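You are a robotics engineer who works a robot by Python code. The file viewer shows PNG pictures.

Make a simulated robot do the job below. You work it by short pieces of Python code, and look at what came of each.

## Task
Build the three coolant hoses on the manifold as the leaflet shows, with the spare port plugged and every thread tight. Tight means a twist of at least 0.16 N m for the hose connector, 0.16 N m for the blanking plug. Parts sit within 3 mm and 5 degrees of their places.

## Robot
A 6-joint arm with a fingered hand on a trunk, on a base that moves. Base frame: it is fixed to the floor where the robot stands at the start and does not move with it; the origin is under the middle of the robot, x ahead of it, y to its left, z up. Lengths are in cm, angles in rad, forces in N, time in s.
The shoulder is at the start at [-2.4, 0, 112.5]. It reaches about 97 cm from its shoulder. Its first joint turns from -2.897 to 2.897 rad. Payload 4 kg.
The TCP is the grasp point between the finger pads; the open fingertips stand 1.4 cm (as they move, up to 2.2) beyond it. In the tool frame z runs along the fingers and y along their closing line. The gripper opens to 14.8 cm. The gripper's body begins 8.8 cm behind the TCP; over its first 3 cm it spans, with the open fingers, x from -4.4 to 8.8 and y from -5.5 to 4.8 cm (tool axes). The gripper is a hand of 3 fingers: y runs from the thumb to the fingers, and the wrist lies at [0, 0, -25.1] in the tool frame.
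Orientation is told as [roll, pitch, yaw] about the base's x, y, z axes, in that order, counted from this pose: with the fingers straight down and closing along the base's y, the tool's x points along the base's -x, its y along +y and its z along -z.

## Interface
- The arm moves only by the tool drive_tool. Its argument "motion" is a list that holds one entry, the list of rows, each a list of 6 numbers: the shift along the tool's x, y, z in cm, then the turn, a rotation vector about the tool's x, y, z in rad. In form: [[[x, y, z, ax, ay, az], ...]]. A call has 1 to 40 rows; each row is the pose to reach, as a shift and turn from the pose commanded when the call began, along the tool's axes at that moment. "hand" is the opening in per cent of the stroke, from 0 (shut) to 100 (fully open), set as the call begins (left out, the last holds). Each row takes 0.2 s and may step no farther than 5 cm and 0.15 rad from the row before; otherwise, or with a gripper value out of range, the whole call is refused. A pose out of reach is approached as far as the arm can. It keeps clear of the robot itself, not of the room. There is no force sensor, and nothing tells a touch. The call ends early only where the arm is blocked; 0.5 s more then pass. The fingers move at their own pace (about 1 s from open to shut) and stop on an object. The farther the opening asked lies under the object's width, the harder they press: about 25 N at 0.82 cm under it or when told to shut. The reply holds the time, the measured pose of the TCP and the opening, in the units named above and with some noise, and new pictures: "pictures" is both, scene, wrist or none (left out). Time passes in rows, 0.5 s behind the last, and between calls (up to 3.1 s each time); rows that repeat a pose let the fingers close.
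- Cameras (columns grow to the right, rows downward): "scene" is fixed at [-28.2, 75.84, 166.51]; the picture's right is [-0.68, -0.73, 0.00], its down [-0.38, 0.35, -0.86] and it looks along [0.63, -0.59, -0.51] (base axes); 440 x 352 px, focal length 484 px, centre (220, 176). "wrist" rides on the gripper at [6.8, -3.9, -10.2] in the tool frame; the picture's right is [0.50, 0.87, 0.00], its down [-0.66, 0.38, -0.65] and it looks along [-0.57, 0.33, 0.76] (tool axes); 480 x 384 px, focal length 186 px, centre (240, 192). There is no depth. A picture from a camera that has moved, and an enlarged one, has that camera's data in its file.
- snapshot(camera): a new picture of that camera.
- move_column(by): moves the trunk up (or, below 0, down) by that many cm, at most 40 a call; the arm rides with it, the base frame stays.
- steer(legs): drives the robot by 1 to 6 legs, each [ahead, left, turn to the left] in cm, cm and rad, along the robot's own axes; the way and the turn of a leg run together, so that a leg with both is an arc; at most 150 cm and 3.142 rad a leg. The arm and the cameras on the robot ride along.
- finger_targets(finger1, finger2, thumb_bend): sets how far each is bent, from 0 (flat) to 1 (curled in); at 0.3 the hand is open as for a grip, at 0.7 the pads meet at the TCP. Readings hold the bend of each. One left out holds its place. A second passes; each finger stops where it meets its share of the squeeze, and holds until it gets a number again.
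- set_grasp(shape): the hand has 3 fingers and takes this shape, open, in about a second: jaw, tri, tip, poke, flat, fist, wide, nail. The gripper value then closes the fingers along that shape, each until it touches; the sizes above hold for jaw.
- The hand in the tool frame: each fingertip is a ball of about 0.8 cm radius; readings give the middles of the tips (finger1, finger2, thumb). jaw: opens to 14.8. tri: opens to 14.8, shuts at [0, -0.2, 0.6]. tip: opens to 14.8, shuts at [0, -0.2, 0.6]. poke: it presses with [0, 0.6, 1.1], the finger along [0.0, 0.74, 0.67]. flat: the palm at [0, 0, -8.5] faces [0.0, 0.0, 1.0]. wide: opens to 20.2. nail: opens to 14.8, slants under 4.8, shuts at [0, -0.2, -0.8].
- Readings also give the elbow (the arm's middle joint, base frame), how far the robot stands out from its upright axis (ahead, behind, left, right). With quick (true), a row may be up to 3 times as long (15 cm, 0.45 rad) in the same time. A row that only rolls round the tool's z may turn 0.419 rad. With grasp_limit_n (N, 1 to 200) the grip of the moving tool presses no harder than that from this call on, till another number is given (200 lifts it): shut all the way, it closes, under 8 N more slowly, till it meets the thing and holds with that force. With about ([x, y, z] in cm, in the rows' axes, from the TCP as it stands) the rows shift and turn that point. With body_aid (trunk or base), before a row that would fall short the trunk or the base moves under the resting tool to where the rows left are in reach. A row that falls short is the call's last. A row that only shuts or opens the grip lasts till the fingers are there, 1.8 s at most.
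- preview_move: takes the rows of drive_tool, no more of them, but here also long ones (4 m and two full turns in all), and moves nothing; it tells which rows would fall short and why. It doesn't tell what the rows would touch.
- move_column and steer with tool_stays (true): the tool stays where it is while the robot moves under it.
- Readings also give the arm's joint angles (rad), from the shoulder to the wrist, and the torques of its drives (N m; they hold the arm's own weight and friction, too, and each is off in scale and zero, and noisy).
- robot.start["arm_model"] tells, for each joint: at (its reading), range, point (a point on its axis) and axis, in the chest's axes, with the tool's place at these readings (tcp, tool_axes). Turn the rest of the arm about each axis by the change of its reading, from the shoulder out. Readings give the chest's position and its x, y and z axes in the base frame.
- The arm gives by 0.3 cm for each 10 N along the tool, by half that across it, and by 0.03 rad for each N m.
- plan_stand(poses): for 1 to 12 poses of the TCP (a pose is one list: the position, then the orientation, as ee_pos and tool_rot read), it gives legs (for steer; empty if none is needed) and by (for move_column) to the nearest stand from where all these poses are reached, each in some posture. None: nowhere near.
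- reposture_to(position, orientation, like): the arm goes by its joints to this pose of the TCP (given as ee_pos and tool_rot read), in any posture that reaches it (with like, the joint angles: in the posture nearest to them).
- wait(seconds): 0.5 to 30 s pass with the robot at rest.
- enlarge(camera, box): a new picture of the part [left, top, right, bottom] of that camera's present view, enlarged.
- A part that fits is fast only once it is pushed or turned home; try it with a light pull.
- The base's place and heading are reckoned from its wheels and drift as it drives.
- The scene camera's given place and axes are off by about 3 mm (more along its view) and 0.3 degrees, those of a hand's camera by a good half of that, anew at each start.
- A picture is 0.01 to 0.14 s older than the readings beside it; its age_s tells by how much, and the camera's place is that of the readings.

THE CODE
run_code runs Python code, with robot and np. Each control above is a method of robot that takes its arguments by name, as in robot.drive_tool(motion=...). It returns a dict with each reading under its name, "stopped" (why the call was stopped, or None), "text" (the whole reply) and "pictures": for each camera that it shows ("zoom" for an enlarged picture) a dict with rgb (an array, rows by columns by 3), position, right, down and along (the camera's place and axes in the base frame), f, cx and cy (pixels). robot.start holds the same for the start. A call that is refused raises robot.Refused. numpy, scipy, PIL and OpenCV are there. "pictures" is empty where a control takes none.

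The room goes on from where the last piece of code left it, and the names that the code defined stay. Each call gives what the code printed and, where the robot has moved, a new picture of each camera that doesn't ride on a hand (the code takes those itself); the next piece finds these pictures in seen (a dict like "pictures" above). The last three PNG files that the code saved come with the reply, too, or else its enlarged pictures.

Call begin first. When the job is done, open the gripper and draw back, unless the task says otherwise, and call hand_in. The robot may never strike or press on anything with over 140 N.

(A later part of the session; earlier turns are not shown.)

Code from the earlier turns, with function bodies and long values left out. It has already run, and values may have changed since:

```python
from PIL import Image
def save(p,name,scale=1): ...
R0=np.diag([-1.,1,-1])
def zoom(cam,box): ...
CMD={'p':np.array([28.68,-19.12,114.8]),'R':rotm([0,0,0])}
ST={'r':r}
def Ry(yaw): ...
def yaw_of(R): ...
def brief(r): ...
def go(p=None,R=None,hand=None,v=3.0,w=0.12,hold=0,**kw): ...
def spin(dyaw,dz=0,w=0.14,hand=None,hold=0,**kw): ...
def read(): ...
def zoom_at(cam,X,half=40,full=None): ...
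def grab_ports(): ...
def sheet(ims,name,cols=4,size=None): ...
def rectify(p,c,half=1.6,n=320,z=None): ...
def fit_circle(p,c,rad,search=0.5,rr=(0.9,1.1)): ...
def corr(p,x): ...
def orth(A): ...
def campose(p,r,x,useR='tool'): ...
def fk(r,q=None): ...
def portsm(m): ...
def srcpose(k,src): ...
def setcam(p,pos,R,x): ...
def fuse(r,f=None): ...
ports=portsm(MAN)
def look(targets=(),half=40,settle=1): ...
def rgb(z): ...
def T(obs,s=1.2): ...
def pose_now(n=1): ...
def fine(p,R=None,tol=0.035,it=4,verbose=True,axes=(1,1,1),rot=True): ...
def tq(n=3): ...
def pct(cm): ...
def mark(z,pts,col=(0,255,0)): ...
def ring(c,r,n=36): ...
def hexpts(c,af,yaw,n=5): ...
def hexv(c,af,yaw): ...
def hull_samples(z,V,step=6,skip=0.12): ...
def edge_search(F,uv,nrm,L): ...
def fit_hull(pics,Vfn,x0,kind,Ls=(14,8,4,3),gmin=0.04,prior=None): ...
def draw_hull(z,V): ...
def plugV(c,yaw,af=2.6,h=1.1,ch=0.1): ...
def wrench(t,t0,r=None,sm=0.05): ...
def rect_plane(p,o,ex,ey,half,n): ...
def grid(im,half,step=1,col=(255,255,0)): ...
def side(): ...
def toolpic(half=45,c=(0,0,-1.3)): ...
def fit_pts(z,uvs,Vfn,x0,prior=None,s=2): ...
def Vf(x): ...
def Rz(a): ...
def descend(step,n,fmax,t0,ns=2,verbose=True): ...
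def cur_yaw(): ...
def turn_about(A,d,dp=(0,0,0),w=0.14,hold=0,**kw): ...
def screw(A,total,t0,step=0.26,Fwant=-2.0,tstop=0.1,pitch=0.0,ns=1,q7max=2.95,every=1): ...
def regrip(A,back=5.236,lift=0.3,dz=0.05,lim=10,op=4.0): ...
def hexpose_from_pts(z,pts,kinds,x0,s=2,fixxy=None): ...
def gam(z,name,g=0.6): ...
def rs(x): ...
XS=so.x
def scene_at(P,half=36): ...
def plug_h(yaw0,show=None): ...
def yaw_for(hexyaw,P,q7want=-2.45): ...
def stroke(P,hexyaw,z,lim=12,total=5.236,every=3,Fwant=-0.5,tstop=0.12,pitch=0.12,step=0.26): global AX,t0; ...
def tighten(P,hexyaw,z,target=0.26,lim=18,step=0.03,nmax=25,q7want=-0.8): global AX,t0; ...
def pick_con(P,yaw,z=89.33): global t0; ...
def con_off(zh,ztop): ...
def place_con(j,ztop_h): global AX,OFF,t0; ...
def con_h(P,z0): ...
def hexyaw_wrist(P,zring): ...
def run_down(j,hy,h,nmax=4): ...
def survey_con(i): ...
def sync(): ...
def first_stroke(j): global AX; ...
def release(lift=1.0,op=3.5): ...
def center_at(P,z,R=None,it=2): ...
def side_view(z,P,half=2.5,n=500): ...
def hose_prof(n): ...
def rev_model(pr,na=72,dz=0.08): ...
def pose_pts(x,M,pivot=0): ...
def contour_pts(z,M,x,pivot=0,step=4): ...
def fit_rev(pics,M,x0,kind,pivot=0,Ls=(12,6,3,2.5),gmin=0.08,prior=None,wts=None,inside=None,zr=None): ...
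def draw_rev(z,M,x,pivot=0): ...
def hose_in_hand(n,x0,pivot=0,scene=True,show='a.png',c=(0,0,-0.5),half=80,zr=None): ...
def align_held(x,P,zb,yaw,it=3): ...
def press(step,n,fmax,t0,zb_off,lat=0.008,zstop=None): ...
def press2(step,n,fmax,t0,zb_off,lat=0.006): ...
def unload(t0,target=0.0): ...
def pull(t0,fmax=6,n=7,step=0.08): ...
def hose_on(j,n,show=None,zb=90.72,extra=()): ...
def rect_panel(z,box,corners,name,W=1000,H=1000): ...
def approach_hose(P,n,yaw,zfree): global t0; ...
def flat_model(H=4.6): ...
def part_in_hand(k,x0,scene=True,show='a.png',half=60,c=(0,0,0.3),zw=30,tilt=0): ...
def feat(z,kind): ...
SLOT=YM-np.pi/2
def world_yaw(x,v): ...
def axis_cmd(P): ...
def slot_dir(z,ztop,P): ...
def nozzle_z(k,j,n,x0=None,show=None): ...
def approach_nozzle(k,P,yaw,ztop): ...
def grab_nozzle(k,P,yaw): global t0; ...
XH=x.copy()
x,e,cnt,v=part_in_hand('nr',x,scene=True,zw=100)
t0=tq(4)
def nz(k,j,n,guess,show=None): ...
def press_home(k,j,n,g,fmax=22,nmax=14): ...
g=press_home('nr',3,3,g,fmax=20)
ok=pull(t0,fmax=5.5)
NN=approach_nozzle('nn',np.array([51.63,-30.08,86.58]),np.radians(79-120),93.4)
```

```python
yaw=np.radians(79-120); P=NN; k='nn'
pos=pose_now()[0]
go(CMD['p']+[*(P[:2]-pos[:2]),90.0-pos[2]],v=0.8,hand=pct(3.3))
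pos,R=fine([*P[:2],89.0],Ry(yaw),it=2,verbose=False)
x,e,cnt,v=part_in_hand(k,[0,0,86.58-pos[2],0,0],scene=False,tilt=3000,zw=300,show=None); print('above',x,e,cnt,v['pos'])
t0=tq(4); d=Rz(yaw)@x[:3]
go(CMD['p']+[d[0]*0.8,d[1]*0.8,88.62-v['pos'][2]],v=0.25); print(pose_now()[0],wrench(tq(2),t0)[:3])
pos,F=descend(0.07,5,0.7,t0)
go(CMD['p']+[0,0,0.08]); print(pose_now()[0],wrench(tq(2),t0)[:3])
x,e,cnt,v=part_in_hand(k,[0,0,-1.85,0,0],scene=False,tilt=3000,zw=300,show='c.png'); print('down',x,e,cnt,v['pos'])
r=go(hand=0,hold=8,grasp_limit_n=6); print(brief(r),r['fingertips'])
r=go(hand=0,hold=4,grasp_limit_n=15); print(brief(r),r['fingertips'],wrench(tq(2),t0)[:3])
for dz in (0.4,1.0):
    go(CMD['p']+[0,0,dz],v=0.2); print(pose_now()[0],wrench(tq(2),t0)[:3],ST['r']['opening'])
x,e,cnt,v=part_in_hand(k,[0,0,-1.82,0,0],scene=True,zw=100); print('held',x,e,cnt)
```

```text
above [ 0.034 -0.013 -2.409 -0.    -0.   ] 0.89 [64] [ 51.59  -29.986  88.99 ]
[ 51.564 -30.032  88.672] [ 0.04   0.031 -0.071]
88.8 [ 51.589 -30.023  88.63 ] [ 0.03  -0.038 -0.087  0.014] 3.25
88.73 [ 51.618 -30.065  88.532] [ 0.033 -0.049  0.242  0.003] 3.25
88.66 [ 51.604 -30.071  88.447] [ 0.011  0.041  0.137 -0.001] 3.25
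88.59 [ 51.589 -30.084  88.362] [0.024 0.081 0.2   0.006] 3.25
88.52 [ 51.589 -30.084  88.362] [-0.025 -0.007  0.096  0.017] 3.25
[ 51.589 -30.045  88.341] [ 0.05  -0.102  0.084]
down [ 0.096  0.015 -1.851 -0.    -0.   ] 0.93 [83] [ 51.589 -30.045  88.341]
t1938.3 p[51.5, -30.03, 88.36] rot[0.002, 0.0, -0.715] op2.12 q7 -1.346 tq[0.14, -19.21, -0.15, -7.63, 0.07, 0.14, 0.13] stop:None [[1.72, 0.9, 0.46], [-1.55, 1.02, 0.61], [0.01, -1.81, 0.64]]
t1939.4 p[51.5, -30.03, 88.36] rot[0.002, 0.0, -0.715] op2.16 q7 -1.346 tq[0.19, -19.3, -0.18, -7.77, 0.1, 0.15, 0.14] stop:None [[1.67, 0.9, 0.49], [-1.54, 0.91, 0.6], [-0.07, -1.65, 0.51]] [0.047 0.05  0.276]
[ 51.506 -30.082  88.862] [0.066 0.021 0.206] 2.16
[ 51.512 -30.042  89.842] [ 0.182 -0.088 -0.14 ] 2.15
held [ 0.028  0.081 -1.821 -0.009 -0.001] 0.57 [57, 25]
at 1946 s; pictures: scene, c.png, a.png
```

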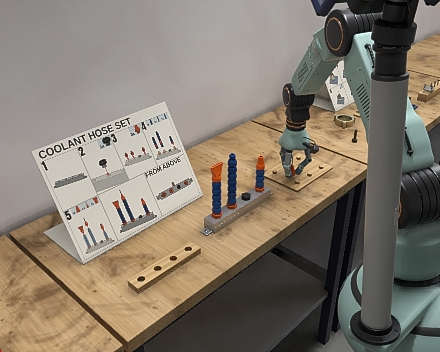

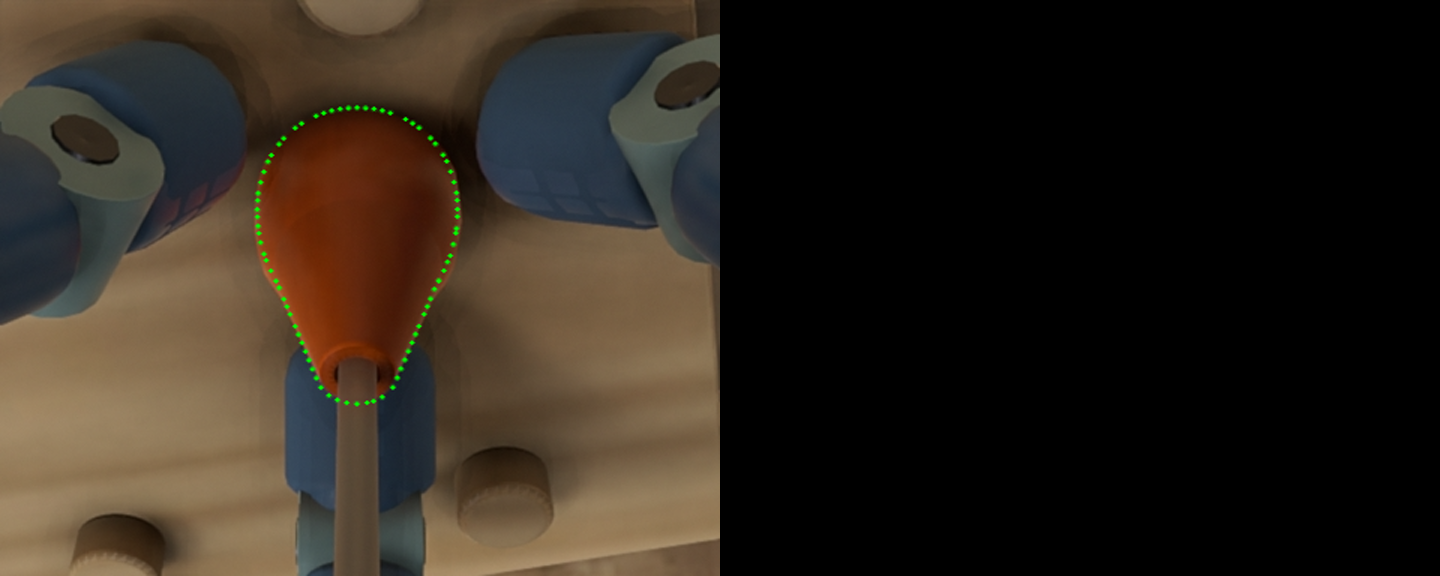

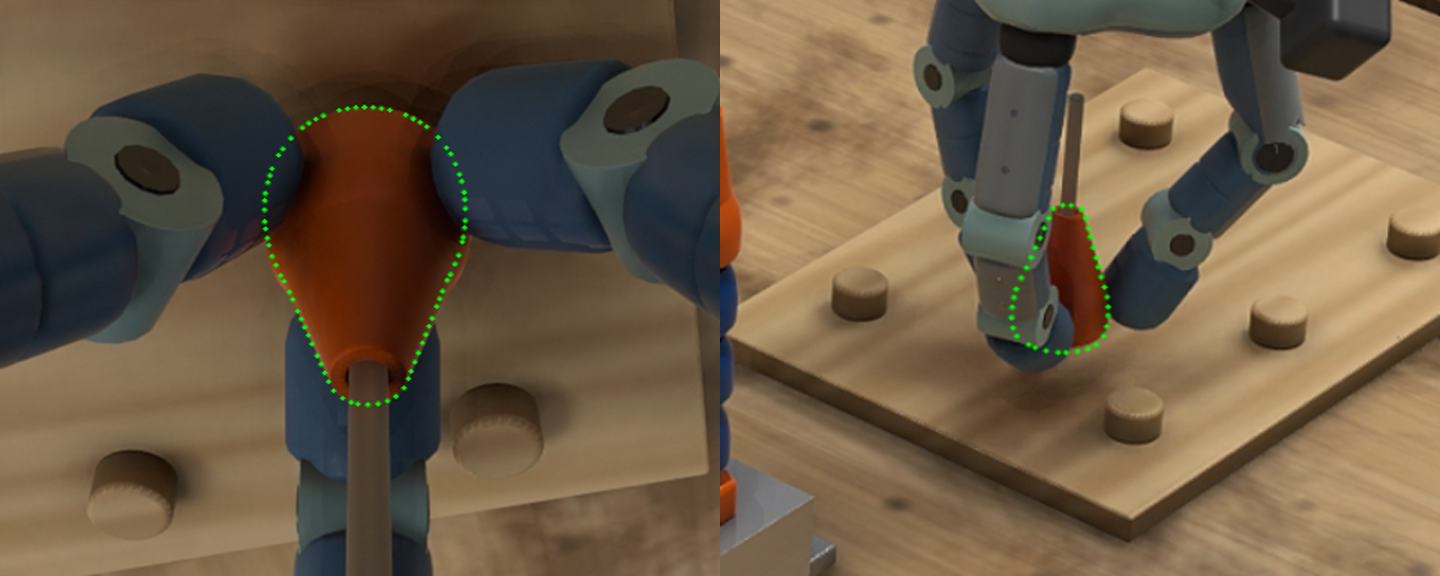

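```python
go([*CMD['p'][:2],112],v=1.5)
go([*ports[1,:2],112],Ry(0.4),v=2.0); sync()
go([*ports[1,:2],109],Ry(0.4),v=0.8)
r=go(hand=0,hold=3,grasp_limit_n=25)
pos,R=fine([*ports[1,:2],109.0],Ry(0.4),it=1)
x,e,cnt,v=part_in_hand('nn',x,scene=True,zw=100,tilt=100,show=None); print(x,e,cnt,v['pos'],brief(ST['r']))
XH=x.copy(); XH[3:5]*=0.6
align_held(XH,ports[1]+[0.02,0.02,0],106.1,0.4,it=2)
x,e,cnt,v=part_in_hand('nn',x,scene=True,zw=100,tilt=100); print(x,e,cnt,v['pos']+v['R']@R0.T@x[:3])
t0=tq(4)
pos,F=press(0.12,16,6,t0,x[2],lat=0.012)
g=nz('nn',1,7,0.52,show='b.png'); print(g)
```

```text
sync [ 0.161 -0.097 -0.003] [ 4.6  0.2 -1.7]
  err [ 0.007 -0.006  0.127] [-4.2  0.   2. ]
  err [ 0.024 -0.018 -0.042] [ 1.8 -5.5  0.8]
[-0.04   0.073 -1.768  0.004  0.012] 0.57 [52, 38] [ 50.475  -2.739 109.042] t1957.4 p[50.53, -2.77, 109.09] rot[0.0, 0.007, 0.398] op2.16 q7 -1.812 tq[-1.24, -14.05, -0.17, -10.16, 0.08, 0.13, 0.13] stop:None
align err [ 0.003  0.019 -0.001] [-1.9  0.6 -1.6]
[-0.048  0.082 -1.742  0.006  0.01 ] 0.42 [53, 40] [ 50.51   -2.711 106.123]
cz 107.79 pos [ 50.51   -2.795 107.638] base z 105.90 F [-0.  -0.  -0.1] op 2.19
cz 107.67 pos [ 50.501  -2.787 107.468] base z 105.73 F [-0.   0.1  0. ] op 2.19
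cz 107.55 pos [ 50.455  -2.752 107.412] base z 105.67 F [ 0.  0. -0.] op 2.19
cz 107.43 pos [ 50.574  -2.744 107.375] base z 105.63 F [-0.1 -0.  -0. ] op 2.2
cz 107.31 pos [ 50.521  -2.785 107.277] base z 105.53 F [-0.1  0.   0.1] op 2.19
cz 107.19 pos [ 50.582  -2.823 107.167] base z 105.43 F [-1.   0.9 -1.1] op 2.2
cz 107.07 pos [ 50.479  -2.815 107.041] base z 105.30 F [-2.7  1.4 -3. ] op 2.2
cz 106.95 pos [ 50.528  -2.837 106.958] base z 105.22 F [-1.6  0.9 -4.1] op 2.2
cz 106.83 pos [ 50.622  -2.789 106.941] base z 105.20 F [-0.3  1.5 -6.1] op 2.18
0.516
at 1978 s; pictures: scene, a.png, b.png
```

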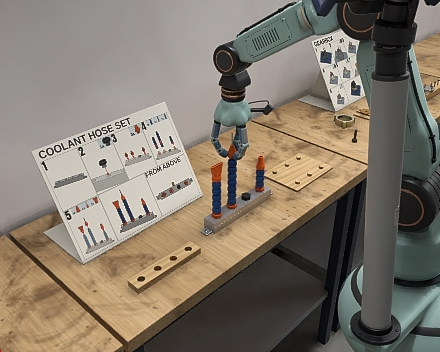

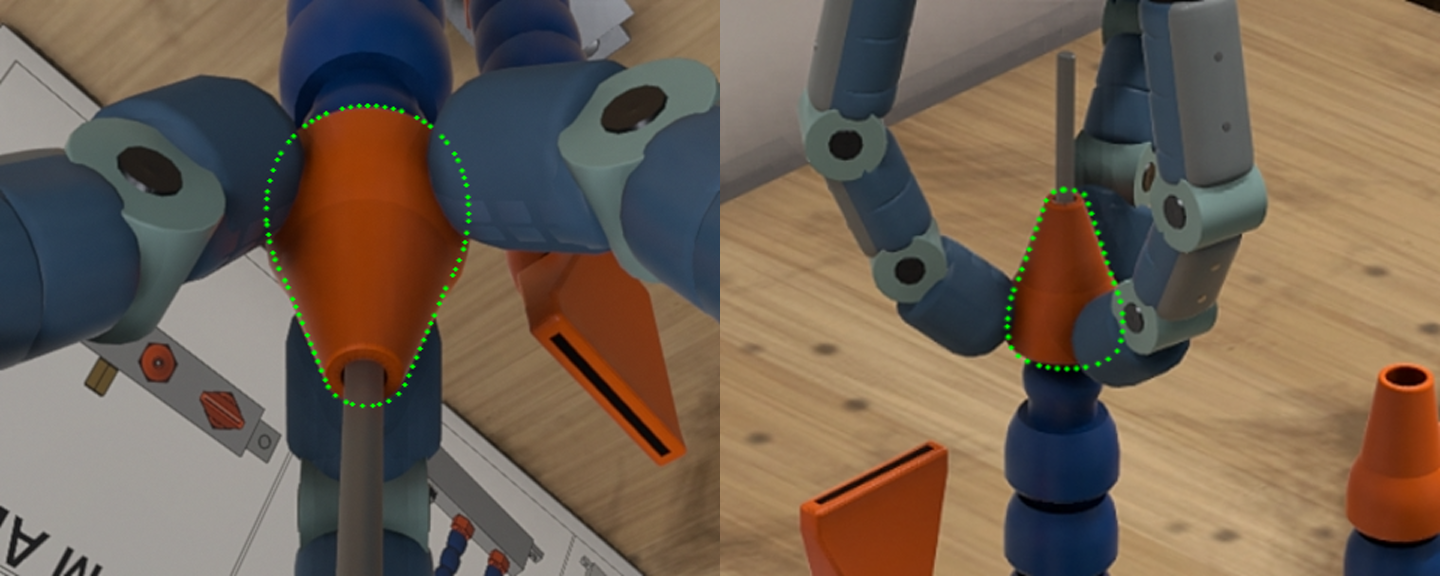

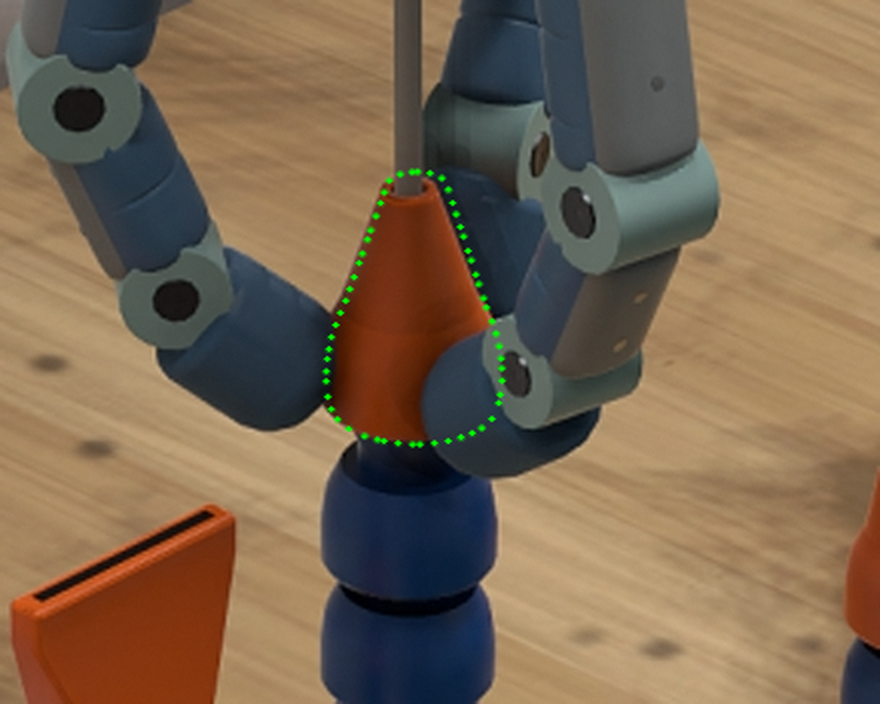

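```python
g=press_home('nn',1,7,g,fmax=20,nmax=16)
nz('nn',1,7,g,'b.png')
```

```text
cz 106.71 [ 50.609  -2.801 106.894] [-0.6  0.8 -7.8] 0.5 2.18
cz 106.59 [ 50.599  -2.8   106.836] [ -0.8   0.6 -10.1] 0.464 2.19
cz 106.47 [ 50.539  -2.798 106.793] [ -2.1   1.5 -11.2] 0.451 2.2
cz 106.35 [ 50.538  -2.833 106.737] [ -1.2   0.7 -13.3] 0.371 2.2
cz 106.23 [ 50.577  -2.822 106.601] [ -1.3   0.5 -15.5] 0.318 2.2
cz 106.11 [ 50.564  -2.815 106.608] [ -1.4   0.5 -16.4] 0.294 2.24
cz 105.99 [ 50.576  -2.789 106.429] [ -0.4  -0.1 -13.9] 0.01 2.25
cz 105.87 [ 50.544  -2.812 106.205] [ -1.    0.  -13.5] -0.13 2.25
cz 105.75 [ 50.551  -2.887 106.169] [ -0.7  -0.3 -13.7] -0.146 2.25
cz 105.63 [ 50.577  -2.889 106.166] [ -0.3  -0.7 -16.6] -0.158 2.25
cz 105.51 [ 50.548  -2.803 106.086] [ -1.   -0.2 -19.8] -0.195 2.25
cz 105.39 [ 50.598  -2.81  106.06 ] [ -0.7   0.1 -22.9] -0.197 2.25
at 1996 s; pictures: scene, b.png
```

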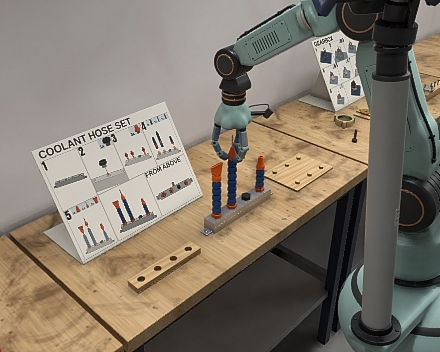

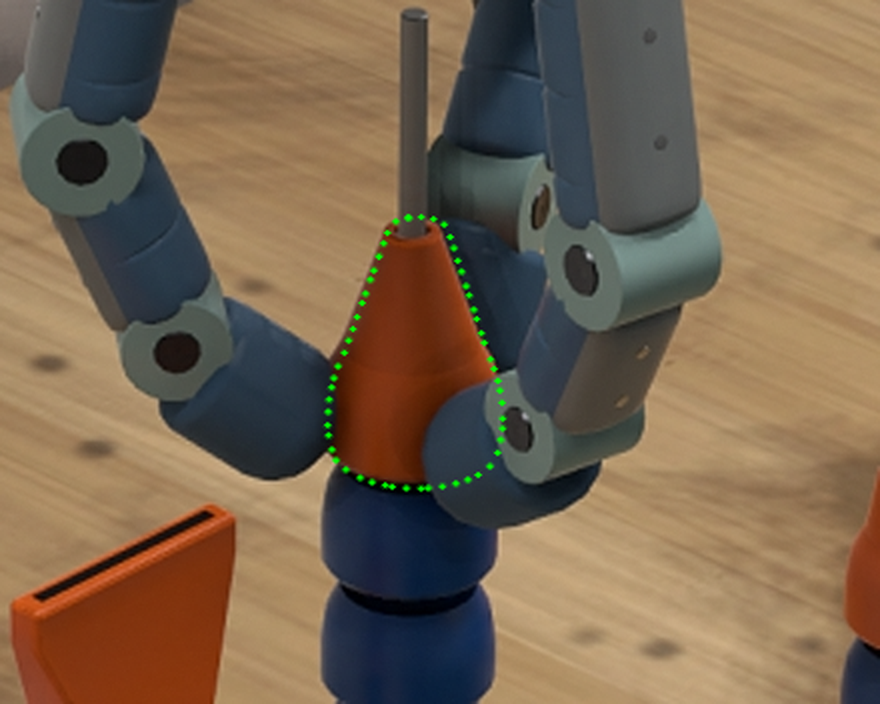

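```python
unload(t0); ok=pull(t0,fmax=5.5); print(ok,nz('nn',1,7,-0.16))
unload(t0)
go(hand=pct(4.2),hold=4,grasp_limit_n=200)
go(CMD['p']+[0,0,10],v=0.8); sync()
go([*CMD['p'][:2],119],Ry(0.4),hand=100)
go([40,-5,119],Ry(-0.52))
v1=look([np.array([50.5,-4,100.])],100)
FIN=corr(zoom('scene',[190,130,300,240]),XS); save(FIN,'a.png',2.6)
Image.fromarray(np.rot90(np.asarray(v1['z'][0]['rgb']).astype(np.uint8),2)).resize((1080,864),Image.LANCZOS).save('b.png')
for j,n in ((0,5),(1,7),(3,3)): print(j,hose_on(j,n))
print(nozzle_z('nf',0,5,x0=[*ports[0,:2],100.6,0,0,SLOT]),nozzle_z('nn',1,7,x0=[*ports[1,:2],104.6,0,0]),nozzle_z('nr',3,3,x0=[*ports[3,:2],96.6,0,0]))
```

```text
unloaded 106.29 [ 50.641  -2.735 106.395] [ 2.3  1.2 -0.5]
pull cz 106.37 pos [ 50.641  -2.735 106.395] F [ 2.6  1.2 -0.7] op 2.21
pull cz 106.45 pos [ 50.655  -2.744 106.332] F [3.1 1.8 2.2] op 2.2
pull cz 106.53 pos [ 50.609  -2.744 106.317] F [1.5 0.8 3.5] op 2.2
pull cz 106.61 pos [ 50.626  -2.779 106.323] F [1.6 0.5 6. ] op 2.18
True -0.175
unloaded 106.39 [ 50.617  -2.83  106.352] [ 2.4 -0.8  0.8]
sync [-0.19   0.111 -0.082] [ 0.2  2.8 -3.9]
0 (array([50.164,  3.242, 90.772,  0.   ,  0.007]), 0.1, [87])
1 (array([50.501, -2.75 , 90.762,  0.001,  0.007]), 0.17, [120])
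3 (array([ 51.176, -14.733,  90.748,   0.006,   0.011]), 0.49, [53])
(np.float64(-0.171), array([ 50.17 ,   3.249, 100.599,   0.   ,  -0.   ,  -1.513]), 0.39, [109]) (np.float64(-0.166), array([ 50.537,  -2.704, 104.604,  -0.   ,   0.   ]), 0.53, [72]) (np.float64(-0.126), array([ 51.189, -14.707,  96.644,   0.   ,  -0.   ]), 0.51, [87])
at 2020 s; pictures: scene, a.png, b.png
```

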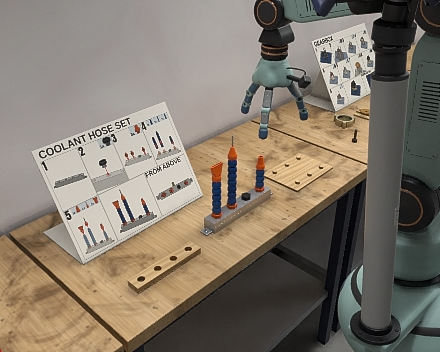

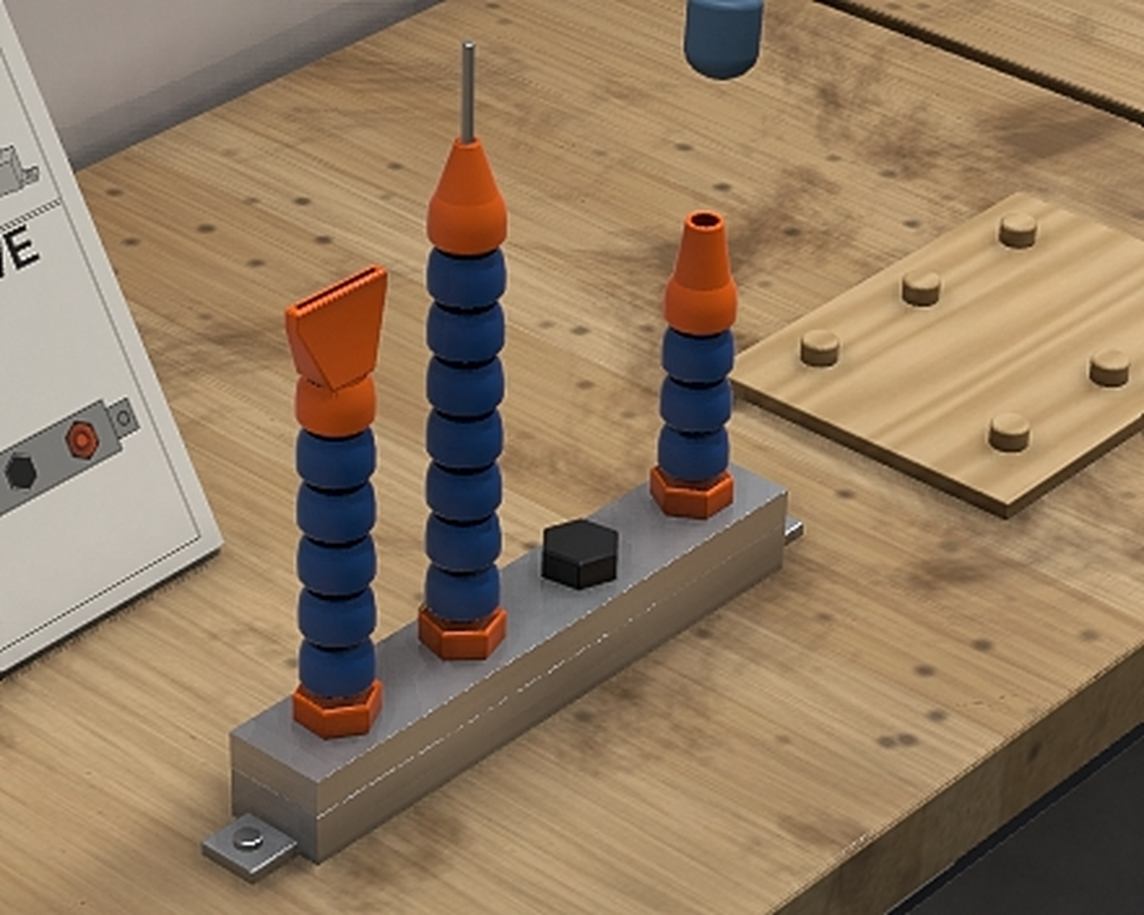

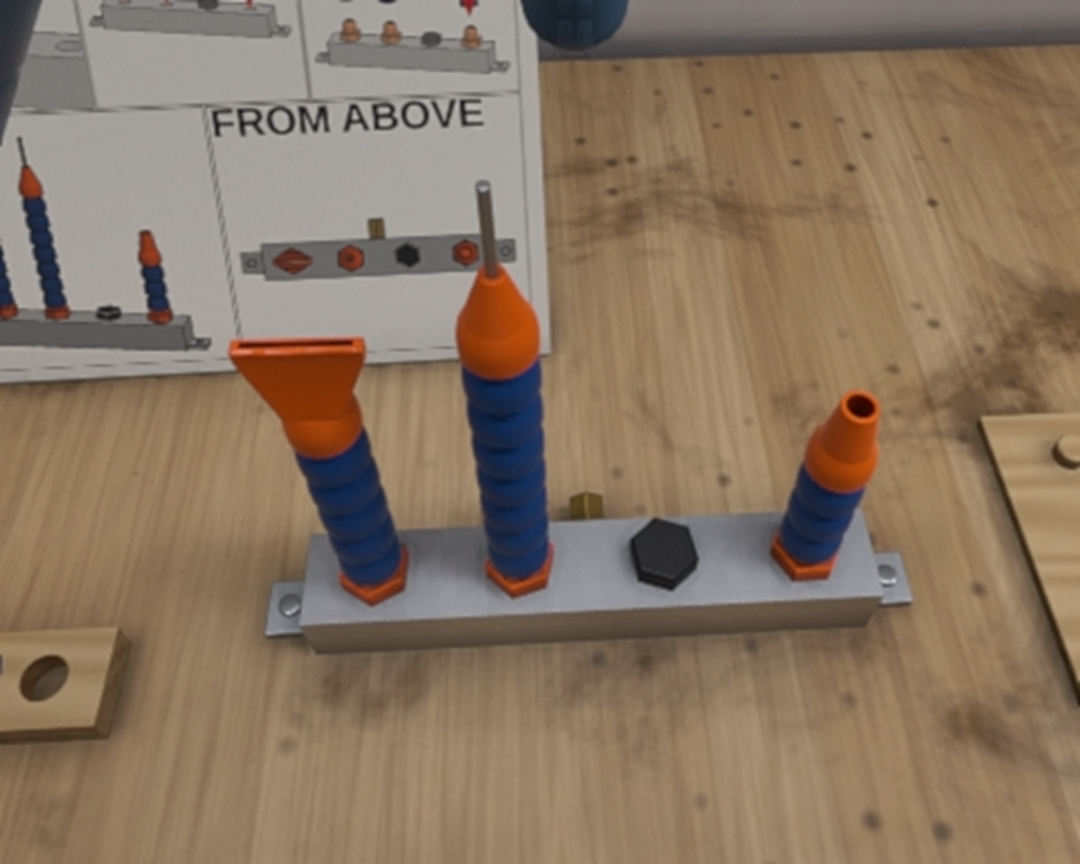

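```python
ims=[]
for j,y0 in ((0,1.035),(1,0.8655),(3,0.5915)):
    z=scene_at(ports[j]+[0,0,1],16); z2=zoom_at('wrist',ports[j]+[0,0,1],24)
    x,e=fit_hull([z],lambda x,k:plugV([x[0],x[1],90.35],x[2],2.58,1.05),[*ports[j,:2],y0],'orange',Ls=(6,4,3),gmin=0.12); print(j,x,e,'was',y0)
    ims.append(draw_hull(z,plugV([x[0],x[1],90.35],x[2],2.58,1.05)))
print(plug_h(0.23))
sheet(ims,'a.png',3)
go([50,4,121],Ry(-0.52))
v=look([ports[0]+[0,0,16]],44); print(slot_dir(v['z'][0],105.25,ports[0]),SLOT)
save(v['z'][0],'b.png',1.5)
```

```text
0 [50.181  3.229  1.058] 0.04193346308972969 was 1.035
1 [50.515 -2.764  0.874] 0.46762744372369236 was 0.8655
3 [ 51.193 -14.75    0.571] 0.5867687562770963 was 0.5915
(array([90.356,  0.231,  2.585]), np.float64(0.47378184866451745))
(-1.532, array([50.13,  3.21]), 3.29) -1.5147963267948965
at 2021 s; pictures: scene, a.png, b.png
```

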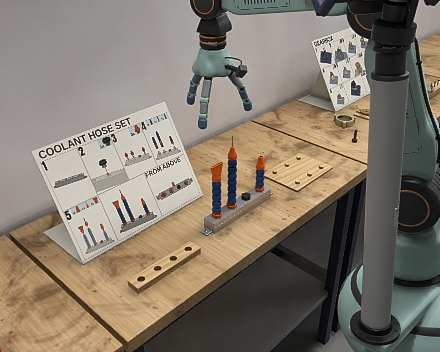

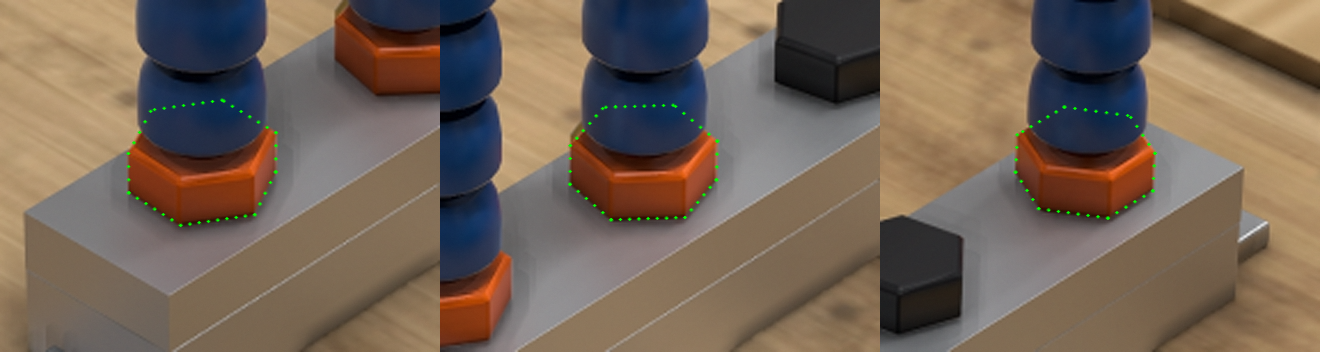

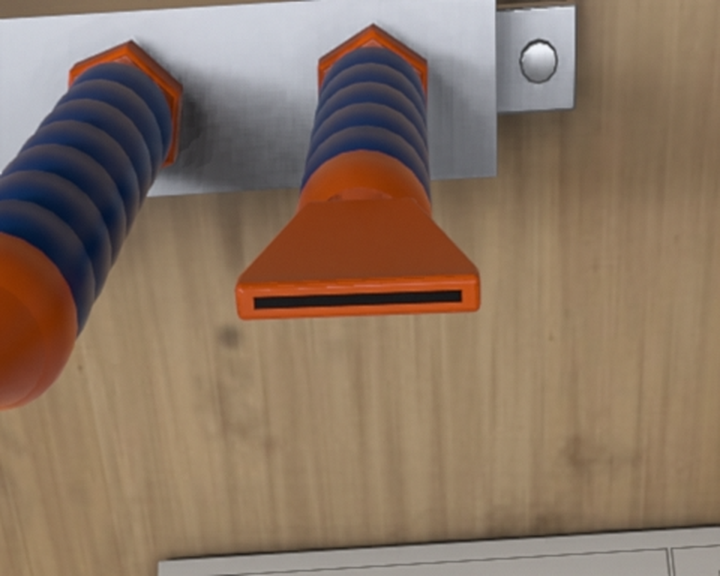

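```python
go([36,-14,122],Ry(0),hand=100,v=3); r=robot.wait(seconds=3); print(brief(r))
save(zoom('scene',[110,110,345,298]),'a.png',2.4)
```

```text
t2026.5 p[36.24, -14.18, 121.93] rot[-0.001, 0.001, -0.002] op14.82 q7 -1.758 tq[-0.82, -5.64, -0.14, -10.68, 0.08, 0.14, 0.13] stop:None
at 2026 s; pictures: scene, a.png
```

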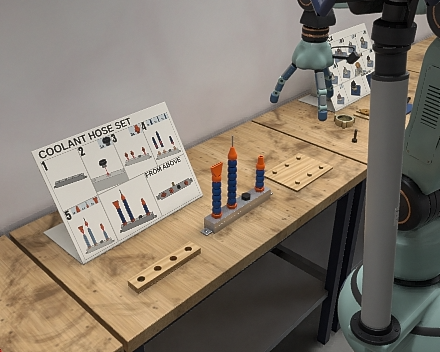

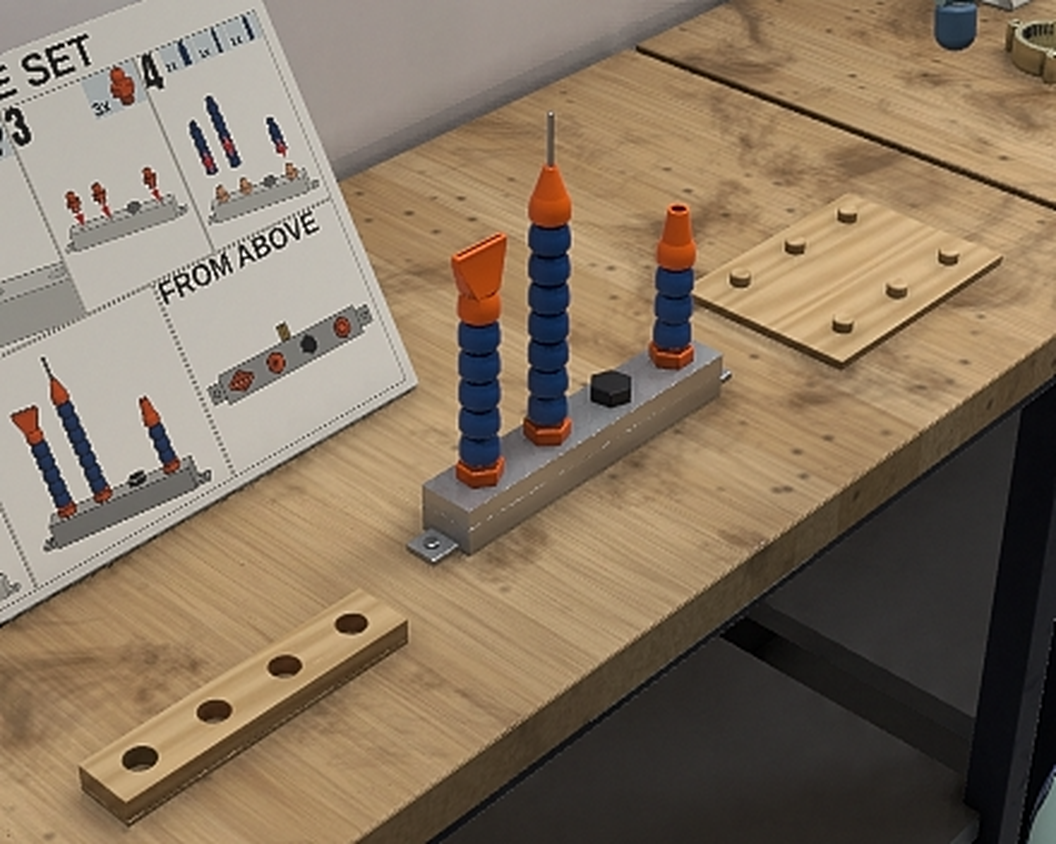

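Request:
hand_in()

```text
Handed in.
```

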